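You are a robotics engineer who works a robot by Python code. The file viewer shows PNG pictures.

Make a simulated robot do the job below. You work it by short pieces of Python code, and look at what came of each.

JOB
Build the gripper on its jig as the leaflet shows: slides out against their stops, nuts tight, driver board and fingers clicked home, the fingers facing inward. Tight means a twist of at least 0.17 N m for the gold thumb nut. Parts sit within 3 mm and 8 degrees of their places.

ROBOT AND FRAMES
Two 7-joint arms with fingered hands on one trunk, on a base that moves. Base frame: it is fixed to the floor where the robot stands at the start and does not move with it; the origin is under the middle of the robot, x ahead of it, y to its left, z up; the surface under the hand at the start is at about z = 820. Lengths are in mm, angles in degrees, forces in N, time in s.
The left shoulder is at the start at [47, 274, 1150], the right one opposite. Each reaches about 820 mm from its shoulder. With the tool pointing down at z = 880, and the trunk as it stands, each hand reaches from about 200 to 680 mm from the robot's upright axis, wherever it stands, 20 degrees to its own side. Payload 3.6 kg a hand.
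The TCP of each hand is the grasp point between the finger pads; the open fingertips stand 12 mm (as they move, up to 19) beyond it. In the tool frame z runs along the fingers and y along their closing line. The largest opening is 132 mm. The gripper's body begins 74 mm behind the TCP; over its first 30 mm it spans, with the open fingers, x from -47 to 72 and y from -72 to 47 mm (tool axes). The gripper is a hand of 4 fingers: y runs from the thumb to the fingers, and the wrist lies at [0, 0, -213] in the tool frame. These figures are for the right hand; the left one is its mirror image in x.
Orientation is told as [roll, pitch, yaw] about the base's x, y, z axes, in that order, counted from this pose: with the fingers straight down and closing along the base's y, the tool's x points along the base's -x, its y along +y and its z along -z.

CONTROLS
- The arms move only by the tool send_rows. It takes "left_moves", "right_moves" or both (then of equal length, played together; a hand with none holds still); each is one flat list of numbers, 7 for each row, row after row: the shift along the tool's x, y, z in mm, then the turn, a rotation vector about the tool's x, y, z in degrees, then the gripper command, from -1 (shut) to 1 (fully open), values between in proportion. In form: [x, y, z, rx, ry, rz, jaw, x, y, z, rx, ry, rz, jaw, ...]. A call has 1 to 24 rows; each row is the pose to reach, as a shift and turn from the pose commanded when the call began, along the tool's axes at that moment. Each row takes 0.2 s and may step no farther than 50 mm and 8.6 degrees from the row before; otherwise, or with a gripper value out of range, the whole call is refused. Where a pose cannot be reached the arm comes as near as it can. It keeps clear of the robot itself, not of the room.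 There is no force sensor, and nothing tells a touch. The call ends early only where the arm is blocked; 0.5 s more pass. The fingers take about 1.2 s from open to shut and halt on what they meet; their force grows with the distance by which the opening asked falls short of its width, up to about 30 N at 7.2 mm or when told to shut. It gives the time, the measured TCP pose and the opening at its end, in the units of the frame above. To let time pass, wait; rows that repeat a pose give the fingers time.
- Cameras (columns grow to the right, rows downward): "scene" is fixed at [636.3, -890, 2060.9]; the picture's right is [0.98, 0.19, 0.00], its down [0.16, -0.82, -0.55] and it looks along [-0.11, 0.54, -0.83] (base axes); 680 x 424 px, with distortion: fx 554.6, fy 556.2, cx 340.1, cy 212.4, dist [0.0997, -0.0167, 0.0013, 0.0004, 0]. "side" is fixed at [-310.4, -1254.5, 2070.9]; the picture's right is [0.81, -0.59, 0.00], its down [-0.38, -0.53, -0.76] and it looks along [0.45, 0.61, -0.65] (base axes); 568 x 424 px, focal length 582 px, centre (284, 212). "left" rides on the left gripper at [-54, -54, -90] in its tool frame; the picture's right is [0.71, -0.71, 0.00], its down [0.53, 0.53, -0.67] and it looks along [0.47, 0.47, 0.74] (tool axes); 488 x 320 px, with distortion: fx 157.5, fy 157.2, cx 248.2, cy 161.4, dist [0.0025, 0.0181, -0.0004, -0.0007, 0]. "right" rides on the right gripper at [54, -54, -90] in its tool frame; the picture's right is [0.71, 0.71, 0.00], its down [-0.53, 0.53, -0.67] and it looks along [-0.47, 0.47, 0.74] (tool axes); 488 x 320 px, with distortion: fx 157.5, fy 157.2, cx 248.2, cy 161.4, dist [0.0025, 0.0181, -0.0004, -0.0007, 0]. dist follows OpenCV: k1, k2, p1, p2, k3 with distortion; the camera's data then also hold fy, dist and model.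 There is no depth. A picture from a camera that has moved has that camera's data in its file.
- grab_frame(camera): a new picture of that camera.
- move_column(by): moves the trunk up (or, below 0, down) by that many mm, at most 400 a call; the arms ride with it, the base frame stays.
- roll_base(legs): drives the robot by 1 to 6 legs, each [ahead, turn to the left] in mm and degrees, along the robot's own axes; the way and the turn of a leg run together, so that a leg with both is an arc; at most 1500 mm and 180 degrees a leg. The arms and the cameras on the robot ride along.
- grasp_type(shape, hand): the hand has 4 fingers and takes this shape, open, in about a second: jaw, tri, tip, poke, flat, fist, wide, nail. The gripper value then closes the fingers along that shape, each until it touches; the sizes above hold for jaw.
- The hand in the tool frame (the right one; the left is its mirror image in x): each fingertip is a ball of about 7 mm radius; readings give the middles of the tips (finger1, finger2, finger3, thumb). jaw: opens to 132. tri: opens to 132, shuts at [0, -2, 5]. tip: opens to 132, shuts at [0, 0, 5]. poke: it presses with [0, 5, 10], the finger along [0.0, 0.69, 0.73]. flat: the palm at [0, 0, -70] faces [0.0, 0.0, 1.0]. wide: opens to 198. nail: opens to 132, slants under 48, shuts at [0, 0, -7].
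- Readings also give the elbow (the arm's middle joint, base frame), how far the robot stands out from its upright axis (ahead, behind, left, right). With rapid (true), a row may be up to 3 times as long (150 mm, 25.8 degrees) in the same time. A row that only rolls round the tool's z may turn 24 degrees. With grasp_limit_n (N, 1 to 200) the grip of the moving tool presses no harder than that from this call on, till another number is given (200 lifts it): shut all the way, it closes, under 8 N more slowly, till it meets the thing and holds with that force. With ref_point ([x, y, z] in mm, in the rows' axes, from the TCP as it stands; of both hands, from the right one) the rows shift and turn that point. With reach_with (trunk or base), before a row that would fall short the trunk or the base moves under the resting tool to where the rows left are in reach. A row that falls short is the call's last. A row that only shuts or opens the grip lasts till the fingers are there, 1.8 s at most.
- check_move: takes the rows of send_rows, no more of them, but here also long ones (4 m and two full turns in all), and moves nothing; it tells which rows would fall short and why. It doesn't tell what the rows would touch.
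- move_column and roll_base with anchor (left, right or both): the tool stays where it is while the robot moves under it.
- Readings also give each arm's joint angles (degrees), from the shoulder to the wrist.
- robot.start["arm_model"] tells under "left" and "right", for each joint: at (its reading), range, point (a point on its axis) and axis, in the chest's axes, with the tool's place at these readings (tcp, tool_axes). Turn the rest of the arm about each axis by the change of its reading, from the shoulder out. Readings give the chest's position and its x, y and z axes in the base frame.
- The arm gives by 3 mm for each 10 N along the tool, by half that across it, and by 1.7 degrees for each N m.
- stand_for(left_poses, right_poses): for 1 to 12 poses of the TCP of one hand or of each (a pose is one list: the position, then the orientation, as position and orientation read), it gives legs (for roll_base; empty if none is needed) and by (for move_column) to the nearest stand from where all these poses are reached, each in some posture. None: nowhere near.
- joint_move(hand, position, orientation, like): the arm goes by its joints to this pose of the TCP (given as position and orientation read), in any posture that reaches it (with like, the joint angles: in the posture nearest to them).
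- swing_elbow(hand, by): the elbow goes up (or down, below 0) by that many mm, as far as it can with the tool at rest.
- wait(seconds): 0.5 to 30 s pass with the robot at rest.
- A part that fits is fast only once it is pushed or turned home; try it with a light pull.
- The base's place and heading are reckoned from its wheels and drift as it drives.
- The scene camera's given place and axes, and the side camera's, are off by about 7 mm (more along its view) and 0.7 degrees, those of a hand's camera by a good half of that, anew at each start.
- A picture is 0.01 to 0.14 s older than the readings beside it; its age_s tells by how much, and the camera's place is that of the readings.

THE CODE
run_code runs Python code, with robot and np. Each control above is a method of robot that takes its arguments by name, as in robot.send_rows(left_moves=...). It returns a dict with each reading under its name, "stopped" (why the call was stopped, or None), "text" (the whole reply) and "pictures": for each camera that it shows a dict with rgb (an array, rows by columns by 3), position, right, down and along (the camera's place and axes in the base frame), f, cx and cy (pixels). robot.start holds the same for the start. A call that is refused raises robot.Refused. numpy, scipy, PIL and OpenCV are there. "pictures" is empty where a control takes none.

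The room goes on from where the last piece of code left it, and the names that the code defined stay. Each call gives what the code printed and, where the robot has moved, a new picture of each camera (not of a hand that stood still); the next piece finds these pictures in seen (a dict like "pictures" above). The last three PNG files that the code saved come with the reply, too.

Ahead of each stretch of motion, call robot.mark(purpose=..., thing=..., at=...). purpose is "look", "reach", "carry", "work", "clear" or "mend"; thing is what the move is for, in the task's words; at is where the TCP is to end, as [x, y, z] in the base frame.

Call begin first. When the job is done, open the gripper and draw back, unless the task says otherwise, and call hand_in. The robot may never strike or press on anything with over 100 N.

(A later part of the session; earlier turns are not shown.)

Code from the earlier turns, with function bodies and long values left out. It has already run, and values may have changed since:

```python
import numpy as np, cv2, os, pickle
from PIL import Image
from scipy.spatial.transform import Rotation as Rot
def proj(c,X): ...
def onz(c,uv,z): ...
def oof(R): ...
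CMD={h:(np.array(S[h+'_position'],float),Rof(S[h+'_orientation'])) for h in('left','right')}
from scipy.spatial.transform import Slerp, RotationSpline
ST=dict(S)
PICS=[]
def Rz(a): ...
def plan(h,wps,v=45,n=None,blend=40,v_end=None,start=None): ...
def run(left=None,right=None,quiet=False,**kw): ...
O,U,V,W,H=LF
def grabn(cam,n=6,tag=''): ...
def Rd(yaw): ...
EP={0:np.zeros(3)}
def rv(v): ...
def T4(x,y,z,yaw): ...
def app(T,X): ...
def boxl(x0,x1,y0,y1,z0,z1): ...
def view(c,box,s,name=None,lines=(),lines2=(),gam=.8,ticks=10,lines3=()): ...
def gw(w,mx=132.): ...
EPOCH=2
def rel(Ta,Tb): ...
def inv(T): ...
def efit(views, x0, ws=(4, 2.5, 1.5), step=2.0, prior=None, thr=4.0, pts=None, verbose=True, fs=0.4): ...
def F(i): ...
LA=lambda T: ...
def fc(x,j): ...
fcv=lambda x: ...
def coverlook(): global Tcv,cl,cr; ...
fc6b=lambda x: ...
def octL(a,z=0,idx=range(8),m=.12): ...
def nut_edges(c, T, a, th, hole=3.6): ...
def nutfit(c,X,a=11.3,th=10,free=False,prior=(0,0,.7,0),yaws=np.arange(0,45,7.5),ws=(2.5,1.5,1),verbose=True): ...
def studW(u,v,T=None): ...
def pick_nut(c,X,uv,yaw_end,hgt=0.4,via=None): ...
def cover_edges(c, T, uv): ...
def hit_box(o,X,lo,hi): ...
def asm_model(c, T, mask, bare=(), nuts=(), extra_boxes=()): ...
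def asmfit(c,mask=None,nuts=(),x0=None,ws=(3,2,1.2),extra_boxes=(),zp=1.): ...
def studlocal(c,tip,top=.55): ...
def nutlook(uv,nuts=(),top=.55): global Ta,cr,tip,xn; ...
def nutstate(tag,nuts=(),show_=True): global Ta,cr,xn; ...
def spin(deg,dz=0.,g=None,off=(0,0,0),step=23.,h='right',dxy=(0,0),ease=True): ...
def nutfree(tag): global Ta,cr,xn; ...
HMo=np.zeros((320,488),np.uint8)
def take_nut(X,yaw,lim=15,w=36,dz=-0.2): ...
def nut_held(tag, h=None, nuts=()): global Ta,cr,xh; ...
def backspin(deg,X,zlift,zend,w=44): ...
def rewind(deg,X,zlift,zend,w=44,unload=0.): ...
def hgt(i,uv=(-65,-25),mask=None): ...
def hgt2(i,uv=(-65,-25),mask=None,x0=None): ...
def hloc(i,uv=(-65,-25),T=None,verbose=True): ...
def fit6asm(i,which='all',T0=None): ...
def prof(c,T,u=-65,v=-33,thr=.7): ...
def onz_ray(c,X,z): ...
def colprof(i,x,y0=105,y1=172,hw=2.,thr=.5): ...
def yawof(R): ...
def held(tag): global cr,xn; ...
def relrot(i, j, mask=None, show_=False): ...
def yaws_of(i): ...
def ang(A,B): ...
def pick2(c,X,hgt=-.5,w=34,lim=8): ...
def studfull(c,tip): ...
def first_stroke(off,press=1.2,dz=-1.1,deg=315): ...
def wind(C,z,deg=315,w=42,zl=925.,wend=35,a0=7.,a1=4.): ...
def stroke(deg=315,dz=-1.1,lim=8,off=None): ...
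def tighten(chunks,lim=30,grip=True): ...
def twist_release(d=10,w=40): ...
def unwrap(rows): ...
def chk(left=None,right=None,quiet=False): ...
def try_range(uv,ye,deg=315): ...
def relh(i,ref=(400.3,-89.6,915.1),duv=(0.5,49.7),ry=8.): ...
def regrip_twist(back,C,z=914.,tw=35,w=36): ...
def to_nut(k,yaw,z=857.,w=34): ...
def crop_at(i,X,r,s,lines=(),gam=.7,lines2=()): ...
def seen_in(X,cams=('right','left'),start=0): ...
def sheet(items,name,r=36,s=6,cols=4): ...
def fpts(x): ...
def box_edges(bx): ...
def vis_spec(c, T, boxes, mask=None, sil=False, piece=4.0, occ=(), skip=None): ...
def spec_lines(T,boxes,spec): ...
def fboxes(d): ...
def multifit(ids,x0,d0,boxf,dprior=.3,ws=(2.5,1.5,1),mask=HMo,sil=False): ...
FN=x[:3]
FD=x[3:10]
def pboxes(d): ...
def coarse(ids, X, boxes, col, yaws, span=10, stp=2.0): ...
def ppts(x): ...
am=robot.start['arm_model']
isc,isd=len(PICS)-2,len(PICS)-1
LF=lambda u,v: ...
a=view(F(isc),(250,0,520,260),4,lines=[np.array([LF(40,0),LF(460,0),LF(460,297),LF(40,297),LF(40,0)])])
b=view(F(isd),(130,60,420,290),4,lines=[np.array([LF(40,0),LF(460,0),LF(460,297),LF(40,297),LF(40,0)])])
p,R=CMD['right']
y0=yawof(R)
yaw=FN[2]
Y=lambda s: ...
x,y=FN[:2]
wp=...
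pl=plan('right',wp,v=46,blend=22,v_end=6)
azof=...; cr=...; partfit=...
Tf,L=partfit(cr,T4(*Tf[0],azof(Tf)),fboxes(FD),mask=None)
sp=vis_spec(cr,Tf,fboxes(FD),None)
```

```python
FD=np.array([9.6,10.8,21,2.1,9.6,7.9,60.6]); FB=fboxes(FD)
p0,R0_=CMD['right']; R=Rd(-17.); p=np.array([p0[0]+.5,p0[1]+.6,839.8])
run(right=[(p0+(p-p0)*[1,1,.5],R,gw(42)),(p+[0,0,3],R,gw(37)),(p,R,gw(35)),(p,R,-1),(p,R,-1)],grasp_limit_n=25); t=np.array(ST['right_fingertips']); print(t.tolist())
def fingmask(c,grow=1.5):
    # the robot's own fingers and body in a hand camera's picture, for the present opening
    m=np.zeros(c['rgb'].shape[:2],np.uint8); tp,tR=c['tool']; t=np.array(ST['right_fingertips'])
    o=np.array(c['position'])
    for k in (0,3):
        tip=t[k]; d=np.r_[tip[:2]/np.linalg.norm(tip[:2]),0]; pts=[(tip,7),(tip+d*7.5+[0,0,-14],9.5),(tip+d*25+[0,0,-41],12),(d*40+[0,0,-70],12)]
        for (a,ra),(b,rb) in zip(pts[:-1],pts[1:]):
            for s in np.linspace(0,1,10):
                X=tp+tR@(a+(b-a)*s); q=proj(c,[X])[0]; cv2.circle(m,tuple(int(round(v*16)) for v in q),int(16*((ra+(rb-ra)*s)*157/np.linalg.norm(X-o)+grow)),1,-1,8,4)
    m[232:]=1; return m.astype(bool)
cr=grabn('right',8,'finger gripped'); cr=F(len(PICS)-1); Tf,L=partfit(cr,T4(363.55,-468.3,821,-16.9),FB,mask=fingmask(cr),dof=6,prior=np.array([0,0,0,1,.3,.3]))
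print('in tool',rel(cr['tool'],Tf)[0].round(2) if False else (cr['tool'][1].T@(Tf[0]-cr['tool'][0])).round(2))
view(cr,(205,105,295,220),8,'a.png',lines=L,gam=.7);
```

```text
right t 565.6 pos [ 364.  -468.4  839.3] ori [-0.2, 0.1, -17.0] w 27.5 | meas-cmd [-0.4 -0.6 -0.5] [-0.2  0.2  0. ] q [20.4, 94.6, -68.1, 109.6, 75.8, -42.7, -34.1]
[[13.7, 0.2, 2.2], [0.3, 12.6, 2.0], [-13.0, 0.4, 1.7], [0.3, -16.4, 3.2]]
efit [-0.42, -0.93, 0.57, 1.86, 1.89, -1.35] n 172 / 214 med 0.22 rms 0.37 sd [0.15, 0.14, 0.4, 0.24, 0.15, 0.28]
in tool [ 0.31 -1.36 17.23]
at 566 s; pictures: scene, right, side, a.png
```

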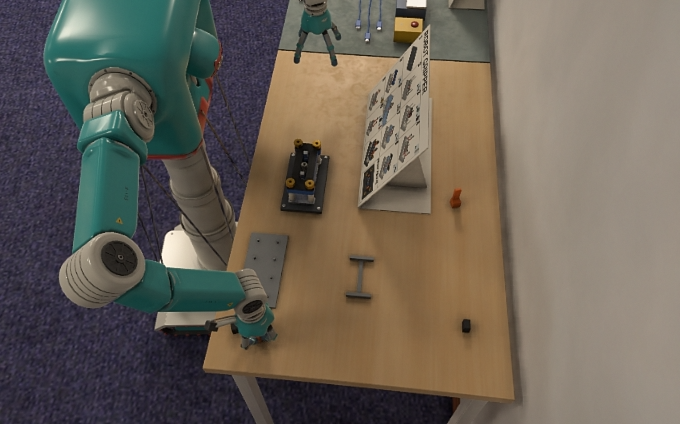

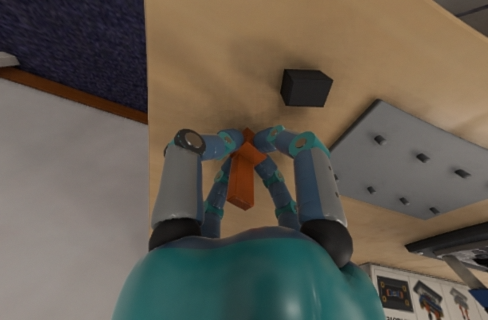

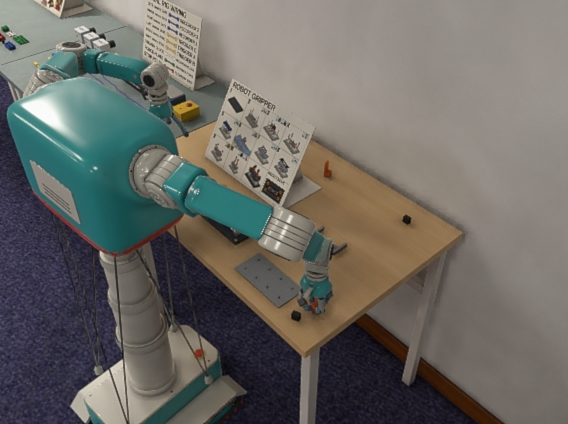

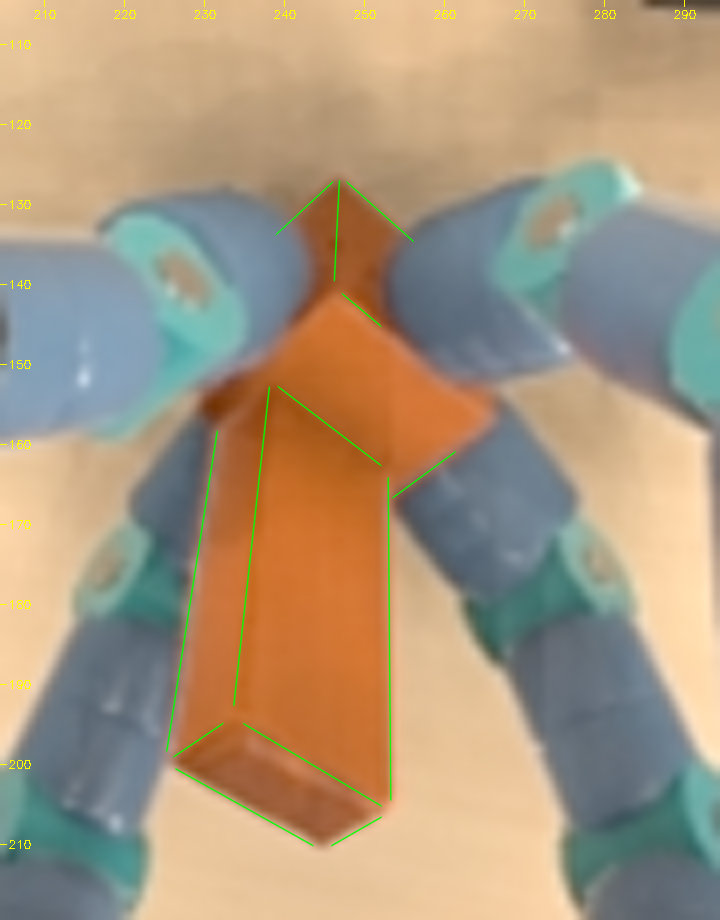

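```python
TCV=T4(370.4,-26.1,899.6,95.3)
H1=(cr['tool'][1].T@(Tf[0]-cr['tool'][0]),cr['tool'][1].T@Tf[1])   # the finger in the tool frame
def tool_for(Tp,Hh): R=Tp[1]@Hh[1].T; return Tp[0]-R@Hh[0],R
PA=app(TCV,[35.4,-.3,13.4]); print(PA)
e,Re=tool_for(T4(PA[0],PA[1],925,95.3-180),H1); p,R=CMD['right']; print(e,oof(Re))
robot.mark(purpose='carry',thing='orange finger',at=[float(e[0]),float(e[1]),918.])
sl=Slerp([0,1],Rot.from_matrix(np.array([R,Re]))); Y=lambda s:sl(s).as_matrix()
up=plan('right',[(p+[0,0,14],R,-1)],v=10)
wp=[([p[0]+6,p[1]+25,905],Y(.1),-1),([380,-190,960],Y(.6),-1),([e[0],e[1],962],Re,-1),(e,Re,-1)]
pl=up+plan('right',wp,v=44,blend=22,v_end=4,start=up[-1]); print(len(pl))
if 'every row' in chk(right=pl):
    run(right=pl); print(ST['right_fingertips'])
    cr=grabn('right',8,'finger over post'); cr=F(len(PICS)-1); tp,tR=cr['tool']
    Tf,L=partfit(cr,(tp+tR@H1[0],tR@H1[1]),FB,mask=fingmask(cr),dof=6,prior=np.array([0,0,0,.3,.2,.2]))
    Ta,La=asmfit(cr,nuts=[(a,b) for a in(-65,65) for b in(-25,25)])
    pb=[app(Ta,l) for l in boxl(30.4,40.4,-5.3,4.7,0,13.4)]
    a=view(cr,(205,95,295,220),7,lines=L,lines2=pb,gam=.6); b=view(cr,(205,95,295,220),7,gam=.6); Image.fromarray(np.hstack([a,b])).save('a.png')
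    print('finger in assembly frame',app(inv(Ta),Tf[0]).round(2),'up',(Ta[1].T@Tf[1][:,2]).round(3),'az',round(azof(Tf)-azof(Ta),1))
```

```text
[367.42879861   9.17636549 913.        ]
[369.53395573   8.78398901 942.15079417] [ -2.34259555   0.8530804  -85.37415168]
19
every row is in reach
right t 569.8 pos [369.7   9.2 942.3] ori [-2.4, 0.7, -85.3] w 26.9 | meas-cmd [0.2 0.4 0.1] [-0.2  0.   0.1] q [59.4, 27.2, -65.8, 108.3, 67.8, -96.6, 93.0]
[[13.7, 0.2, 2.2], [0.3, 12.6, 2.0], [-13.0, 0.4, 1.7], [0.3, -16.4, 3.2]]
efit [-0.31, 0.1, -0.48, 0.21, -0.52, 0.11] n 186 / 202 med 0.22 rms 0.28 sd [0.17, 0.13, 0.33, 0.24, 0.21, 0.2]
efit [369.22, -25.39, 900.9, 95.16] n 340 / 382 med 0.22 rms 0.36 sd [0.04, 0.04, 0.23, 0.04]
finger in assembly frame [35.41 -0.5  25.15] up [ 0.011 -0.003  1.   ] az -180.3
at 570 s; pictures: scene, right, side, a.png
```

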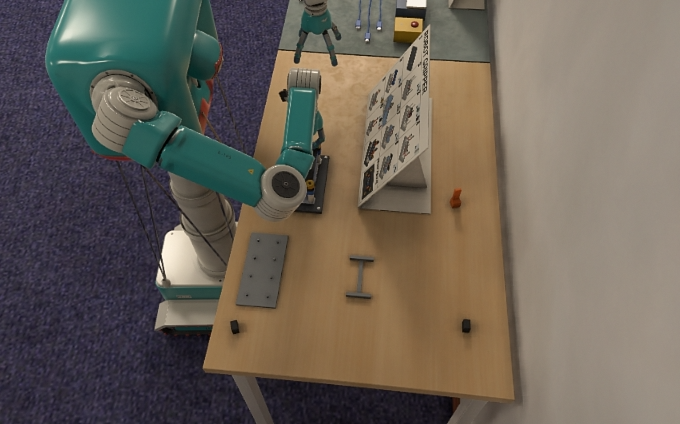

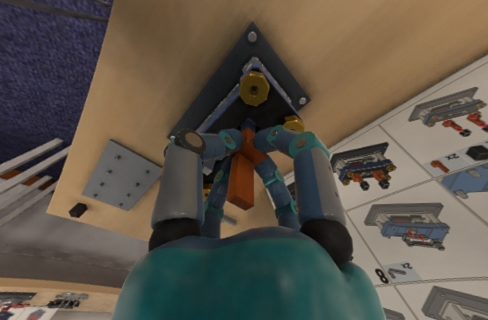

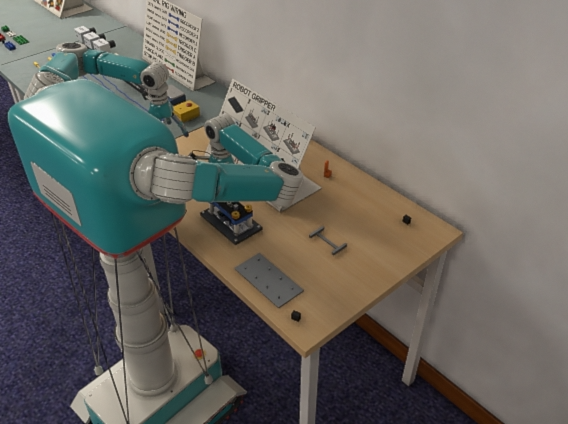

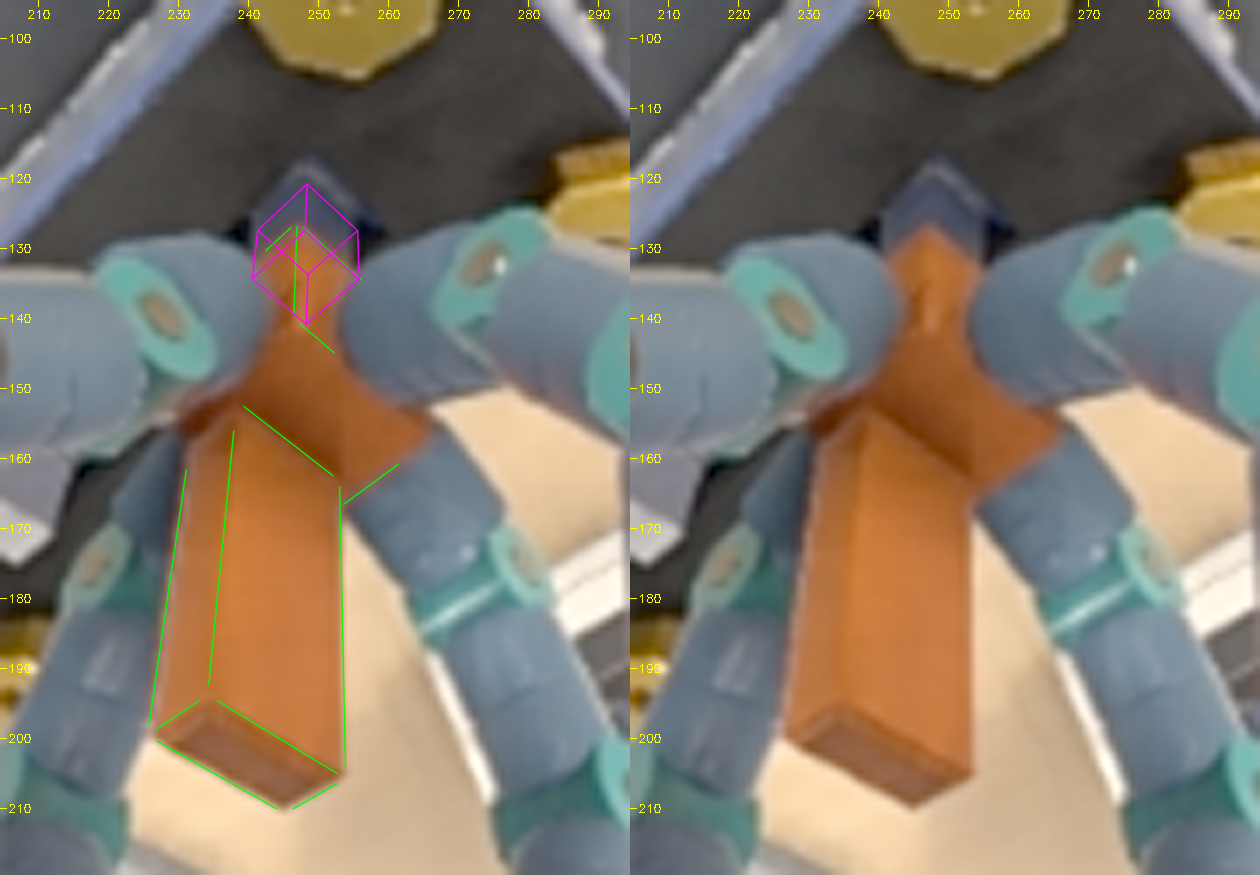

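```python
def fing_look(tag,Hh,post=(35.4,-.3),mask=None):
    global cr,Tf,Ta
    cr=grabn('right',8,tag); cr=F(len(PICS)-1); tp,tR=cr['tool']
    Tf,L=partfit(cr,(tp+tR@Hh[0],tR@Hh[1]),FB,mask=fingmask(cr),dof=6,prior=np.array([0,0,0,.3,.2,.2]))
    Ta,La=asmfit(cr,nuts=[(a,b) for a in(-65,65) for b in(-25,25)])
    pb=[app(Ta,l) for l in boxl(post[0]-5,post[0]+5,post[1]-5,post[1]+5,-5.2,13.4)]
    a=view(cr,(205,95,295,220),7,lines=L,lines2=pb,gam=.6); b=view(cr,(205,95,295,220),7,gam=.6); Image.fromarray(np.hstack([a,b])).save('a.png')
    print(len(PICS)-1,'finger z',Tf[0][2].round(2),'in assembly frame',app(inv(Ta),Tf[0]).round(2),'up',(Ta[1].T@Tf[1][:,2]).round(3),'az',round(azof(Tf)-azof(Ta),1),'in tool',(tR.T@(Tf[0]-tp)).round(2),(tR.T@Tf[1][:,2]).round(3))
    return tR.T@(Tf[0]-tp),tR.T@Tf[1]
p,R=CMD['right']; d=np.array([.3,-.25,0]); run(right=[(p+d+[0,0,-z],R,-1) for z in(4,8,11,13.5,16,18.5)]); print(ST['right_fingertips'])
H1b=fing_look('finger entering',H1)
```

```text
right t 571.3 pos [368.6   9.  923.9] ori [-2.4, 0.7, -85.3] w 26.1 | meas-cmd [-1.2  0.5  0.2] [-0.2  0.   0.1] q [57.8, 26.9, -67.4, 107.1, 65.6, -94.7, 91.9]
[[12.6, 0.2, 0.8], [-0.3, 11.1, 1.6], [-11.4, 0.1, 1.2], [0.0, -12.6, 1.1]]
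efit [-1.13, -0.18, 3.09, 0.38, -0.68, 3.7] n 125 / 175 med 0.19 rms 0.29 sd [0.17, 0.14, 0.43, 0.24, 0.24, 0.32]
efit [369.37, -25.76, 901.18, 95.16] n 322 / 358 med 0.21 rms 0.37 sd [0.04, 0.04, 0.22, 0.04]
242 finger z 906.95 in assembly frame [34.    0.63  5.77] up [ 0.008 -0.066  0.998] az -176.7 in tool [ 0.22 -2.52 16.89] [ 0.021  0.024 -0.999]
at 571 s; pictures: scene, right, side, a.png
```

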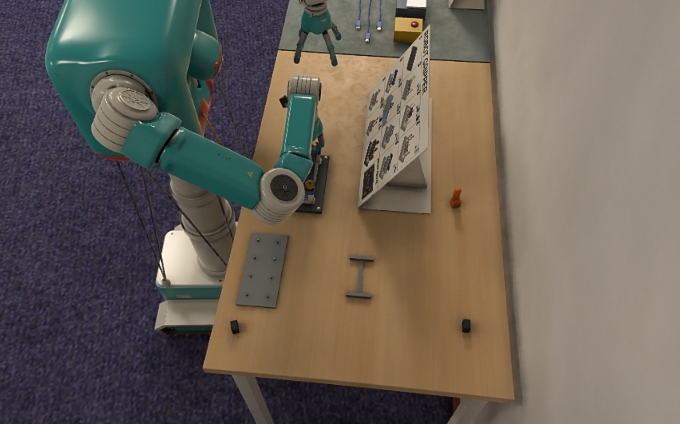

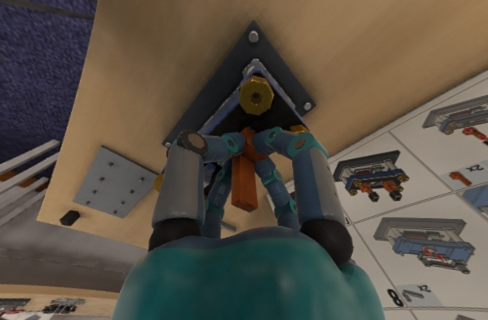

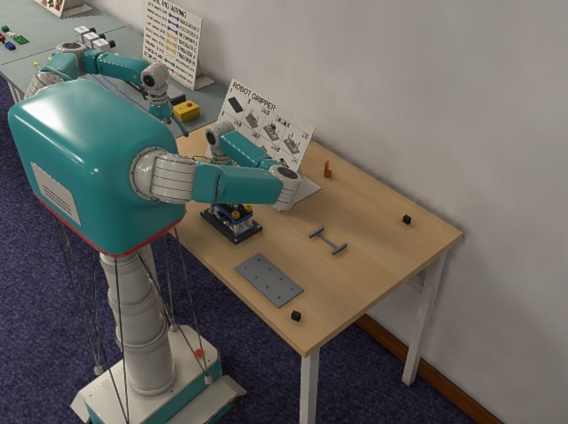

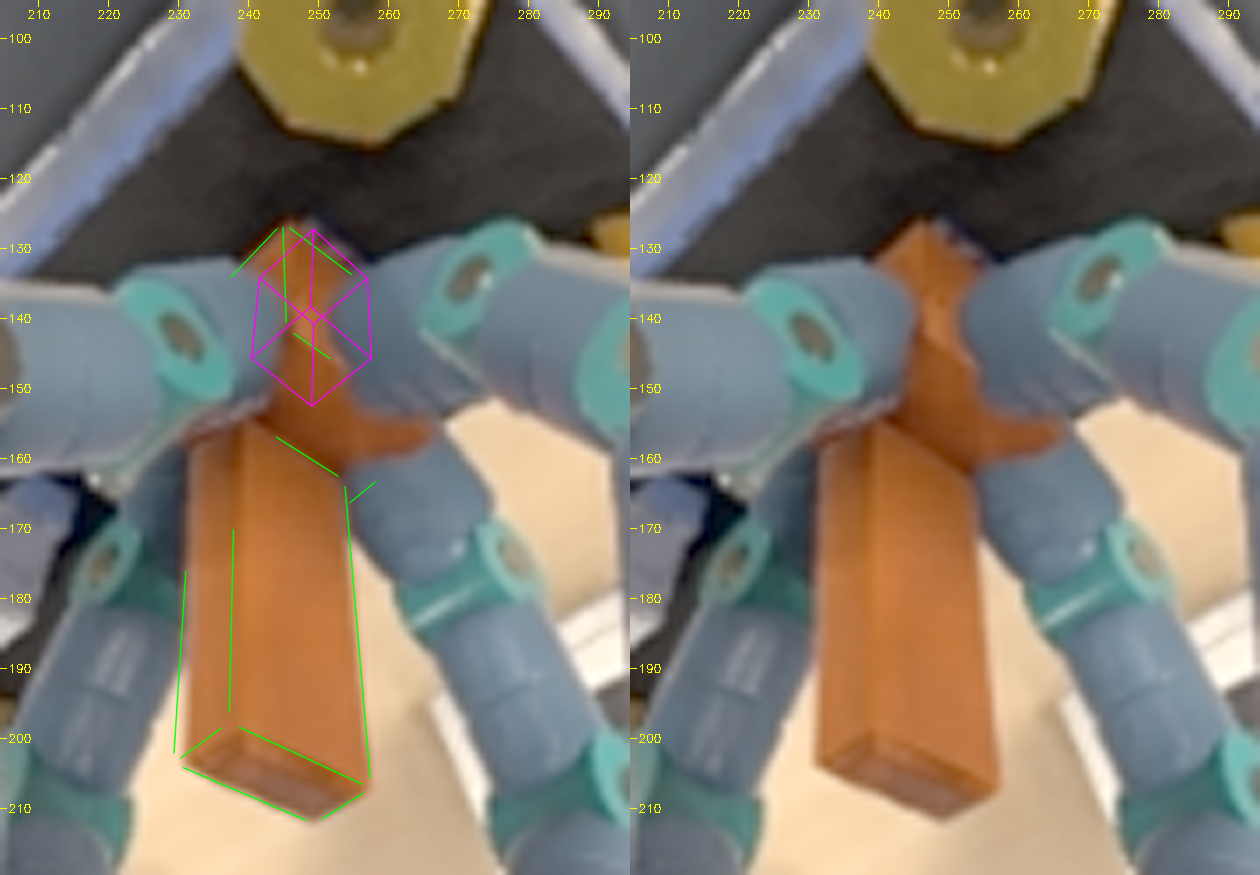

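```python
m=fingmask(cr,grow=0.); T_=Tf
for k in range(3): T_,L=partfit(cr,T_,FB,mask=m,dof=6,prior=np.array([0,0,0,.2,.1,.1]),ws=(3,2,1.2))
tp,tR=cr['tool']; print('finger z',T_[0][2].round(2),'in assembly frame',app(inv(Ta),T_[0]).round(2),'up',(Ta[1].T@T_[1][:,2]).round(3),'az',round(azof(T_)-azof(Ta),1),'in tool',(tR.T@(T_[0]-tp)).round(2),(tR.T@T_[1][:,2]).round(3))
a=view(cr,(220,115,275,218),9,lines=L,gam=.6); b=view(cr,(220,115,275,218),9,gam=.5); Image.fromarray(np.hstack([a,b])).save('a.png')
```

```text
efit [-0.34, 0.02, -4.27, -0.18, -0.19, 1.53] n 167 / 203 med 0.19 rms 0.33 sd [0.16, 0.12, 0.36, 0.24, 0.24, 0.23]
efit [-0.03, 0.1, -0.3, 0.14, -0.09, -0.14] n 165 / 204 med 0.19 rms 0.31 sd [0.16, 0.12, 0.35, 0.24, 0.25, 0.24]
efit [-0.09, 0.02, -0.1, 0.09, -0.09, 0.03] n 164 / 203 med 0.18 rms 0.32 sd [0.17, 0.13, 0.36, 0.25, 0.25, 0.23]
finger z 907.01 in assembly frame [34.18  1.07  5.83] up [ 0.006 -0.092  0.996] az -181.3 in tool [ 0.4  -2.97 16.85] [ 0.02   0.05  -0.999]
at 571 s; pictures: a.png
```

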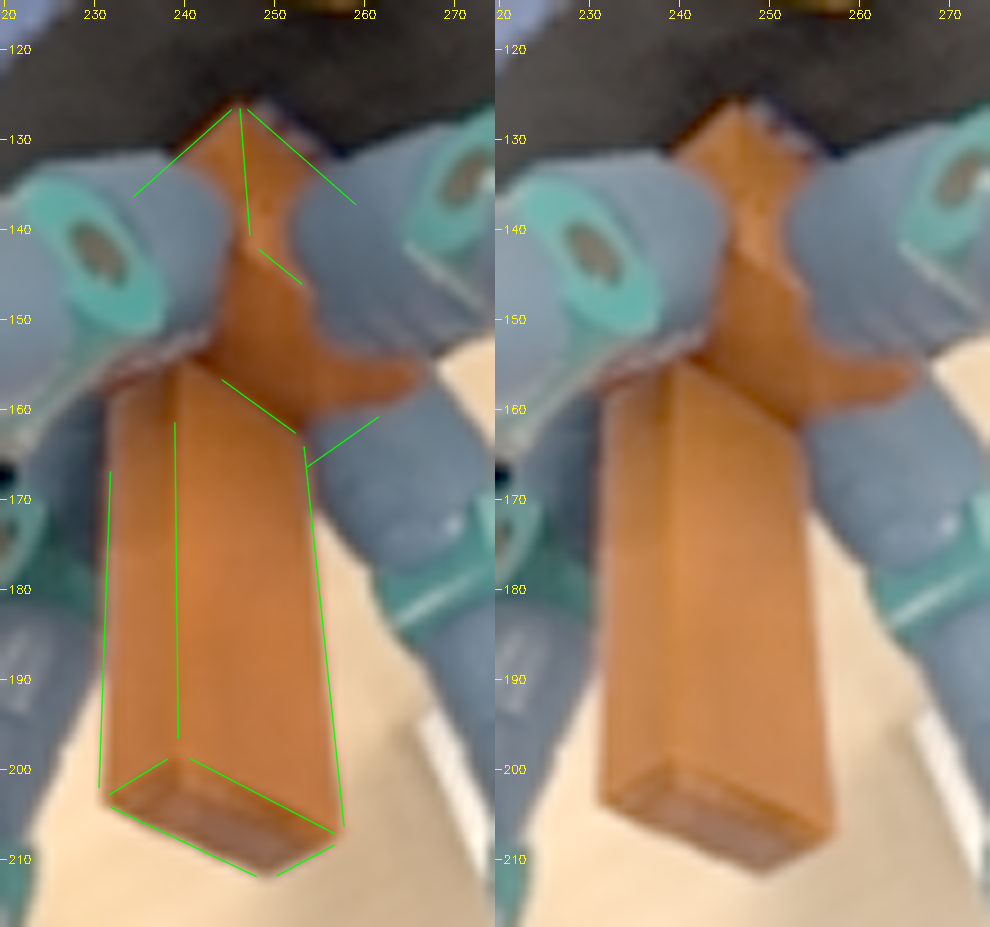

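```python
robot.mark(purpose='work',thing='orange finger',at=[368.,9.5,917.])
p,R=CMD['right']; up_=T_[1][:,2]; ax=np.cross(up_,[0,0,1]); dR=rv(np.degrees(ax)*.9); piv=T_[0]+up_*14
pp=p+(piv+dR@(cr['tool'][0]-piv)-cr['tool'][0])+Rz(95.3)@[.7,0,0]; R2=dR@R; print((pp-p).round(2),oof(R2))
half=rv(np.degrees(ax)*.45)@R
run(right=[((p+pp)/2,half,-1),(pp-[0,0,1],R2,-1),(pp-[0,0,3],R2,-1),(pp-[0,0,5],R2,-1),(pp-[0,0,7],R2,-1)]); print(ST['right_fingertips'])
H1c=(tR.T@(T_[0]-tp),tR.T@T_[1])
def fing_look(tag,Hh,post=(35.4,-.3),boxes=None,it=3,box=(215,105,280,220)):
    global cr,Tf,Ta
    cr=grabn('right',8,tag); cr=F(len(PICS)-1); tp,tR=cr['tool']; m=fingmask(cr,grow=0.); Tf=(tp+tR@Hh[0],tR@Hh[1])
    for k in range(it): Tf,L=partfit(cr,Tf,boxes or FB,mask=m,dof=6,prior=np.array([0,0,0,.2,.1,.1]),ws=(3,2,1.2))
    Ta,La=asmfit(cr,nuts=[(a,b) for a in(-65,65) for b in(-25,25)])
    a=view(cr,box,8,lines=L,gam=.6); b=view(cr,box,8,gam=.55); Image.fromarray(np.hstack([a,b])).save('a.png')
    print(len(PICS)-1,'z',Tf[0][2].round(2),'in assembly frame',app(inv(Ta),Tf[0]).round(2),'up',(Ta[1].T@Tf[1][:,2]).round(3),'az',round(azof(Tf)-azof(Ta),1),'in tool',(tR.T@(Tf[0]-tp)).round(2),(tR.T@Tf[1][:,2]).round(3))
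    return tR.T@(Tf[0]-tp),tR.T@Tf[1]
H1d=fing_look('finger lowered',H1c)
```

```text
[-0.3   0.66  0.18] [  2.37666777   1.21653946 -85.28887382]
right t 572.5 pos [368.3   7.4 918.4] ori [2.3, 1.2, -85.5] w 25.4 | meas-cmd [-1.2 -1.8  1.6] [-0.   0.1 -0.2] q [57.3, 27.1, -69.1, 109.8, 60.2, -94.2, 94.8]
[[11.7, 0.0, 0.8], [0.1, 11.7, 1.2], [-11.4, 0.1, 1.2], [0.0, -12.6, 1.1]]
efit [-0.09, 0.0, 0.47, 0.04, -0.56, 0.3] n 160 / 204 med 0.22 rms 0.38 sd [0.2, 0.12, 0.43, 0.23, 0.23, 0.26]
efit [-0.03, 0.04, -0.04, 0.06, -0.02, -0.06] n 161 / 204 med 0.23 rms 0.39 sd [0.2, 0.12, 0.43, 0.24, 0.23, 0.26]
efit [0.04, -0.04, -0.05, -0.08, 0.05, 0.07] n 161 / 204 med 0.23 rms 0.39 sd [0.2, 0.12, 0.43, 0.24, 0.24, 0.26]
efit [369.37, -26.77, 899.75, 95.32] n 222 / 240 med 0.28 rms 0.41 sd [0.09, 0.04, 0.17, 0.06]
243 z 901.7 in assembly frame [34.95 -0.45  1.95] up [ 0.008 -0.016  1.   ] az -181.5 in tool [ 0.42 -3.05 16.83] [ 0.029  0.056 -0.998]
at 573 s; pictures: scene, right, side, a.png
```

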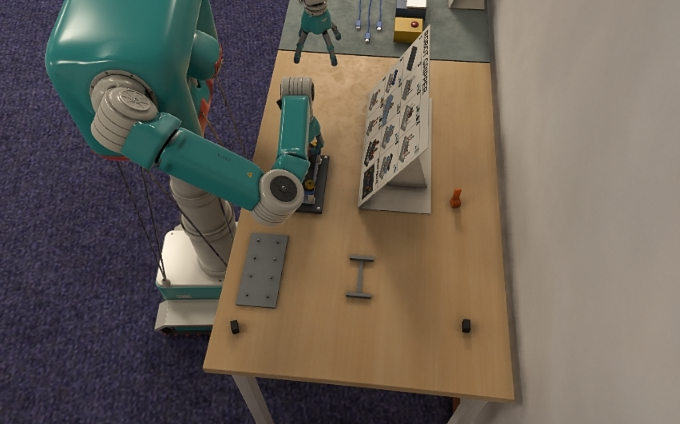

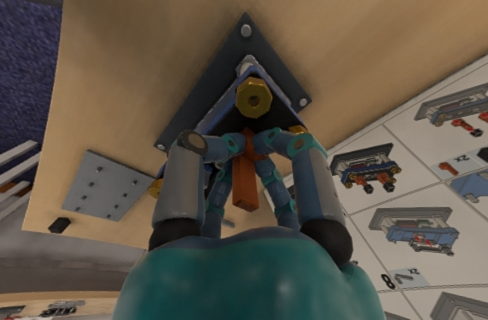

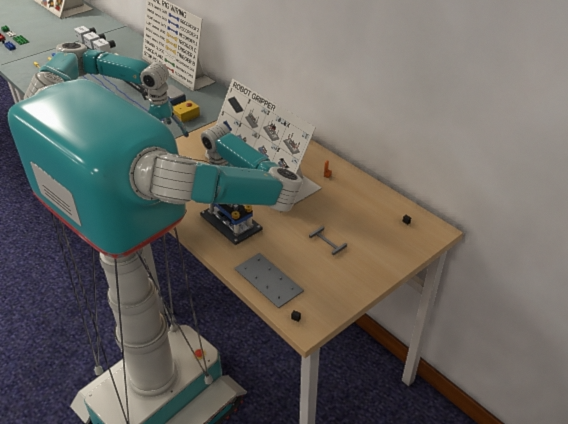

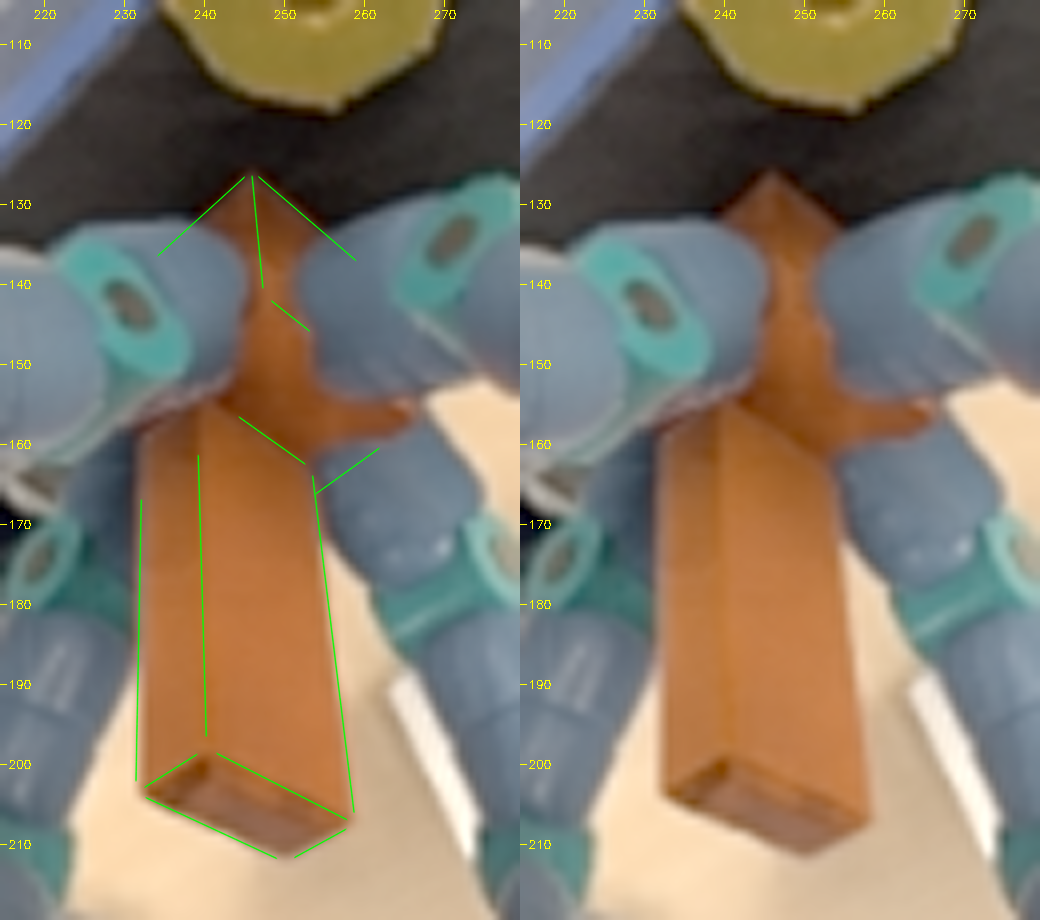

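```python
p,R=CMD['right']; run(right=[(p-[0,0,z],R,-1) for z in(2,4,6,7.5,7.5)]); print(ST['right_fingertips'])
H1e=fing_look('finger pressed',H1d,it=2)
```

```text
right t 573.7 pos [369.    7.5 916.9] ori [3.0, 1.4, -85.4] w 25.9 | meas-cmd [-0.5 -1.7  7.6] [ 0.2 -0.6 -0.1] q [57.2, 27.0, -69.3, 109.9, 59.4, -94.1, 94.8]
[[11.7, 0.0, 0.8], [0.1, 11.7, 1.2], [-11.4, 0.1, 1.2], [0.0, -12.6, 1.1]]
efit [-0.26, -0.32, 1.4, 0.44, -0.17, 0.39] n 154 / 203 med 0.26 rms 0.43 sd [0.24, 0.13, 0.51, 0.24, 0.24, 0.26]
efit [-0.37, 0.04, 0.19, 0.08, -0.04, 0.29] n 150 / 203 med 0.23 rms 0.41 sd [0.24, 0.13, 0.5, 0.23, 0.25, 0.26]
efit [370.03, -26.56, 899.54, 95.23] n 220 / 240 med 0.33 rms 0.43 sd [0.09, 0.04, 0.17, 0.06]
244 z 900.88 in assembly frame [35.21  0.33  1.33] up [ 0.008 -0.017  1.   ] az -179.7 in tool [ 0.2  -3.67 16.28] [ 0.032  0.068 -0.997]
at 574 s; pictures: scene, side, a.png
```

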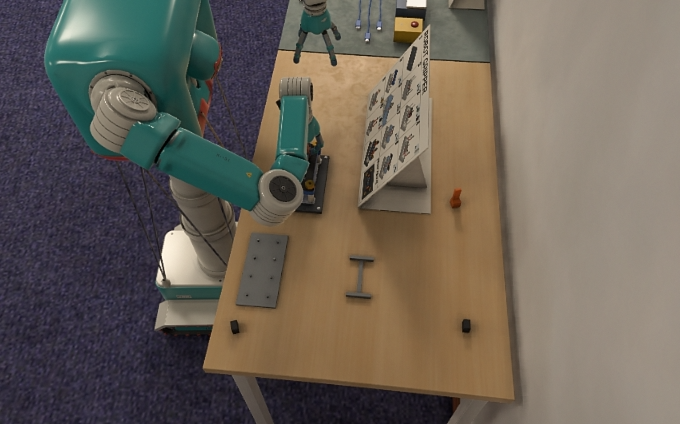

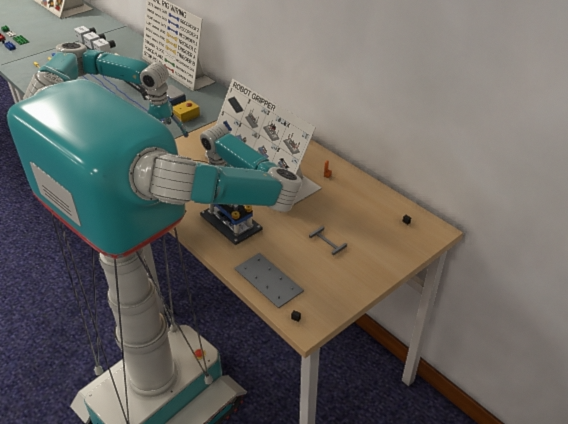

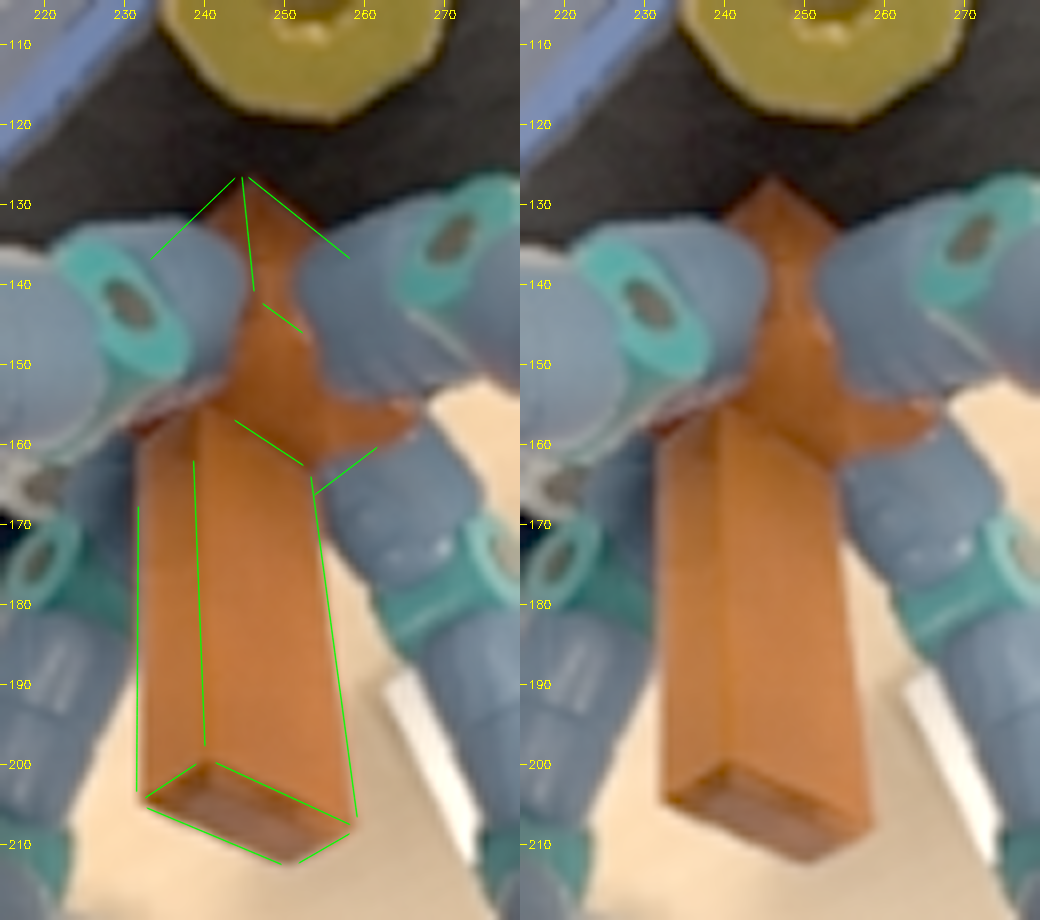

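```python
c=F(222); Tn=T4(364.3,-469.1,821,FN[2]); o=app(inv(Tn),np.array(c['position']))
for q in((87.3,51.2),(101,65.8),(121.8,85.8),(100.4,48.2),(131.4,80.9),(75.3,52.1),(115.6,91)):
    d=app(inv(Tn),onz(c,q,821.))-o; t=(-9.6-o[0])/d[0]; print(q,(o+t*d).round(1))
ip=len(PICS)-1
p,R=CMD['right']; print(p); run(right=[(p+[0,0,z],R,-1) for z in(3,6,8.5,10.5,10.5)]); print(ST['right_fingertips'])
H1f=fing_look('finger pulled',H1e,it=2)
def nutpx(i,X):
    c=F(i); x,_=nutfit(c,X,a=11,th=10.5,prior=(0,0,2,0),verbose=False); return proj(c,[x[:3]])[0].round(2)
for i in(ip-1,ip,ip+1): print(i,nutpx(i,app(TCV,[65,25,15.5])))
```

```text
(87.3, 51.2) [ -9.6 -10.9  12.2]
(101, 65.8) [-9.6 -2.9 13.1]
(121.8, 85.8) [-9.6 10.4 12.8]
(100.4, 48.2) [ -9.6 -11.3   0.3]
(131.4, 80.9) [-9.6 10.4  0.5]
(75.3, 52.1) [ -9.6 -11.3  20.3]
(115.6, 91) [-9.6 11.3 21.3]
[369.53608796   9.19376461 909.33320775]
right t 574.7 pos [369.6   8.8 919. ] ori [2.5, 1.1, -85.6] w 25.7 | meas-cmd [ 0.1 -0.4 -0.8] [-0.1 -0.1 -0.3] q [57.3, 27.0, -69.1, 110.0, 60.0, -94.4, 95.0]
[[11.7, 0.0, 0.8], [0.1, 11.7, 1.2], [-11.4, 0.1, 1.2], [0.0, -12.6, 1.1]]
efit [0.3, 0.08, -0.34, -0.08, -0.22, -0.54] n 156 / 199 med 0.28 rms 0.46 sd [0.24, 0.13, 0.5, 0.24, 0.25, 0.27]
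efit [0.21, -0.07, 0.04, -0.07, -0.0, -0.16] n 158 / 199 med 0.29 rms 0.46 sd [0.25, 0.13, 0.51, 0.23, 0.25, 0.29]
efit [369.96, -26.52, 899.65, 95.32] n 223 / 244 med 0.27 rms 0.42 sd [0.09, 0.04, 0.17, 0.06]
245 z 901.9 in assembly frame [35.13 -0.19  2.25] up [ 0.018 -0.014  1.   ] az -180.2 in tool [ 0.17 -3.16 16.46] [ 0.037  0.056 -0.998]
243 [253.52 101.51]
244 [253.45 103.22]
245 [253.45 102.3 ]
at 575 s; pictures: scene, side, a.png
```

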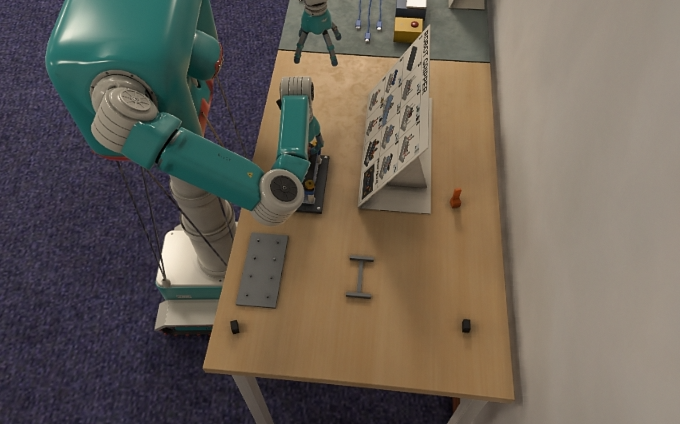

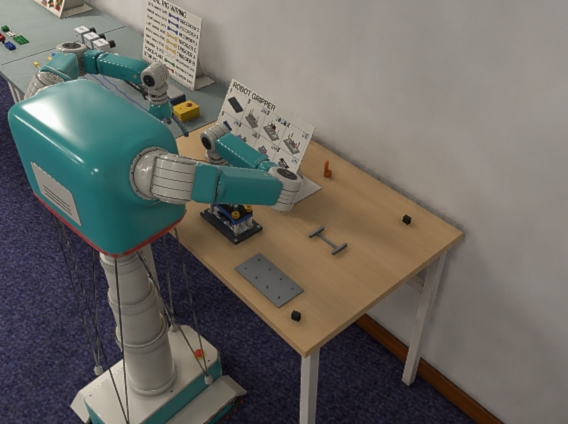

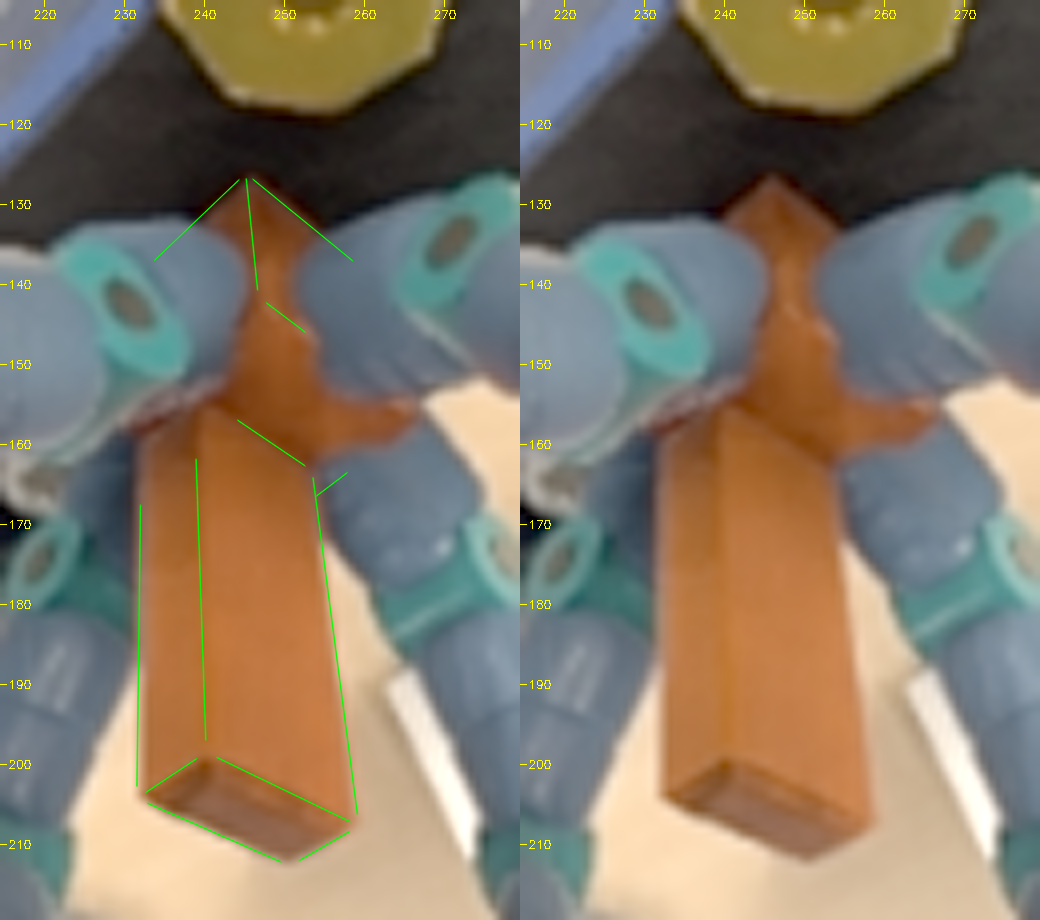

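```python
p,R=CMD['right']; run(right=[(p+[0,0,z],R,-1) for z in(1.2,2.2,2.2)]); H1g=fing_look('finger pulled 2',H1f,it=1); print(nutpx(len(PICS)-1,app(TCV,[65,25,15.5])))
a=view(F(len(PICS)-2),(160,10,340,140),5,gam=.6); b=view(cr,(160,10,340,140),5,gam=.6); Image.fromarray(np.hstack([a,b])).save('b.png')
```

```text
right t 575.7 pos [368.9   8.4 920. ] ori [2.5, 1.2, -85.5] w 25.6 | meas-cmd [-0.6 -0.8 -2. ] [-0.  -0.1 -0.2] q [57.3, 27.1, -69.0, 110.3, 60.1, -94.6, 95.1]
efit [-0.73, 0.14, 0.14, 0.08, 0.14, 0.73] n 149 / 203 med 0.21 rms 0.42 sd [0.25, 0.13, 0.5, 0.23, 0.24, 0.28]
efit [368.92, -25.85, 901.13, 95.04] n 220 / 240 med 0.25 rms 0.48 sd [0.11, 0.04, 0.23, 0.06]
246 z 903.87 in assembly frame [34.88  0.63  2.73] up [ 0.013 -0.026  1.   ] az -179.7 in tool [ 0.37 -3.88 16.35] [ 0.033  0.069 -0.997]
[252.81 102.31]
at 576 s; pictures: scene, side, a.png, b.png
```

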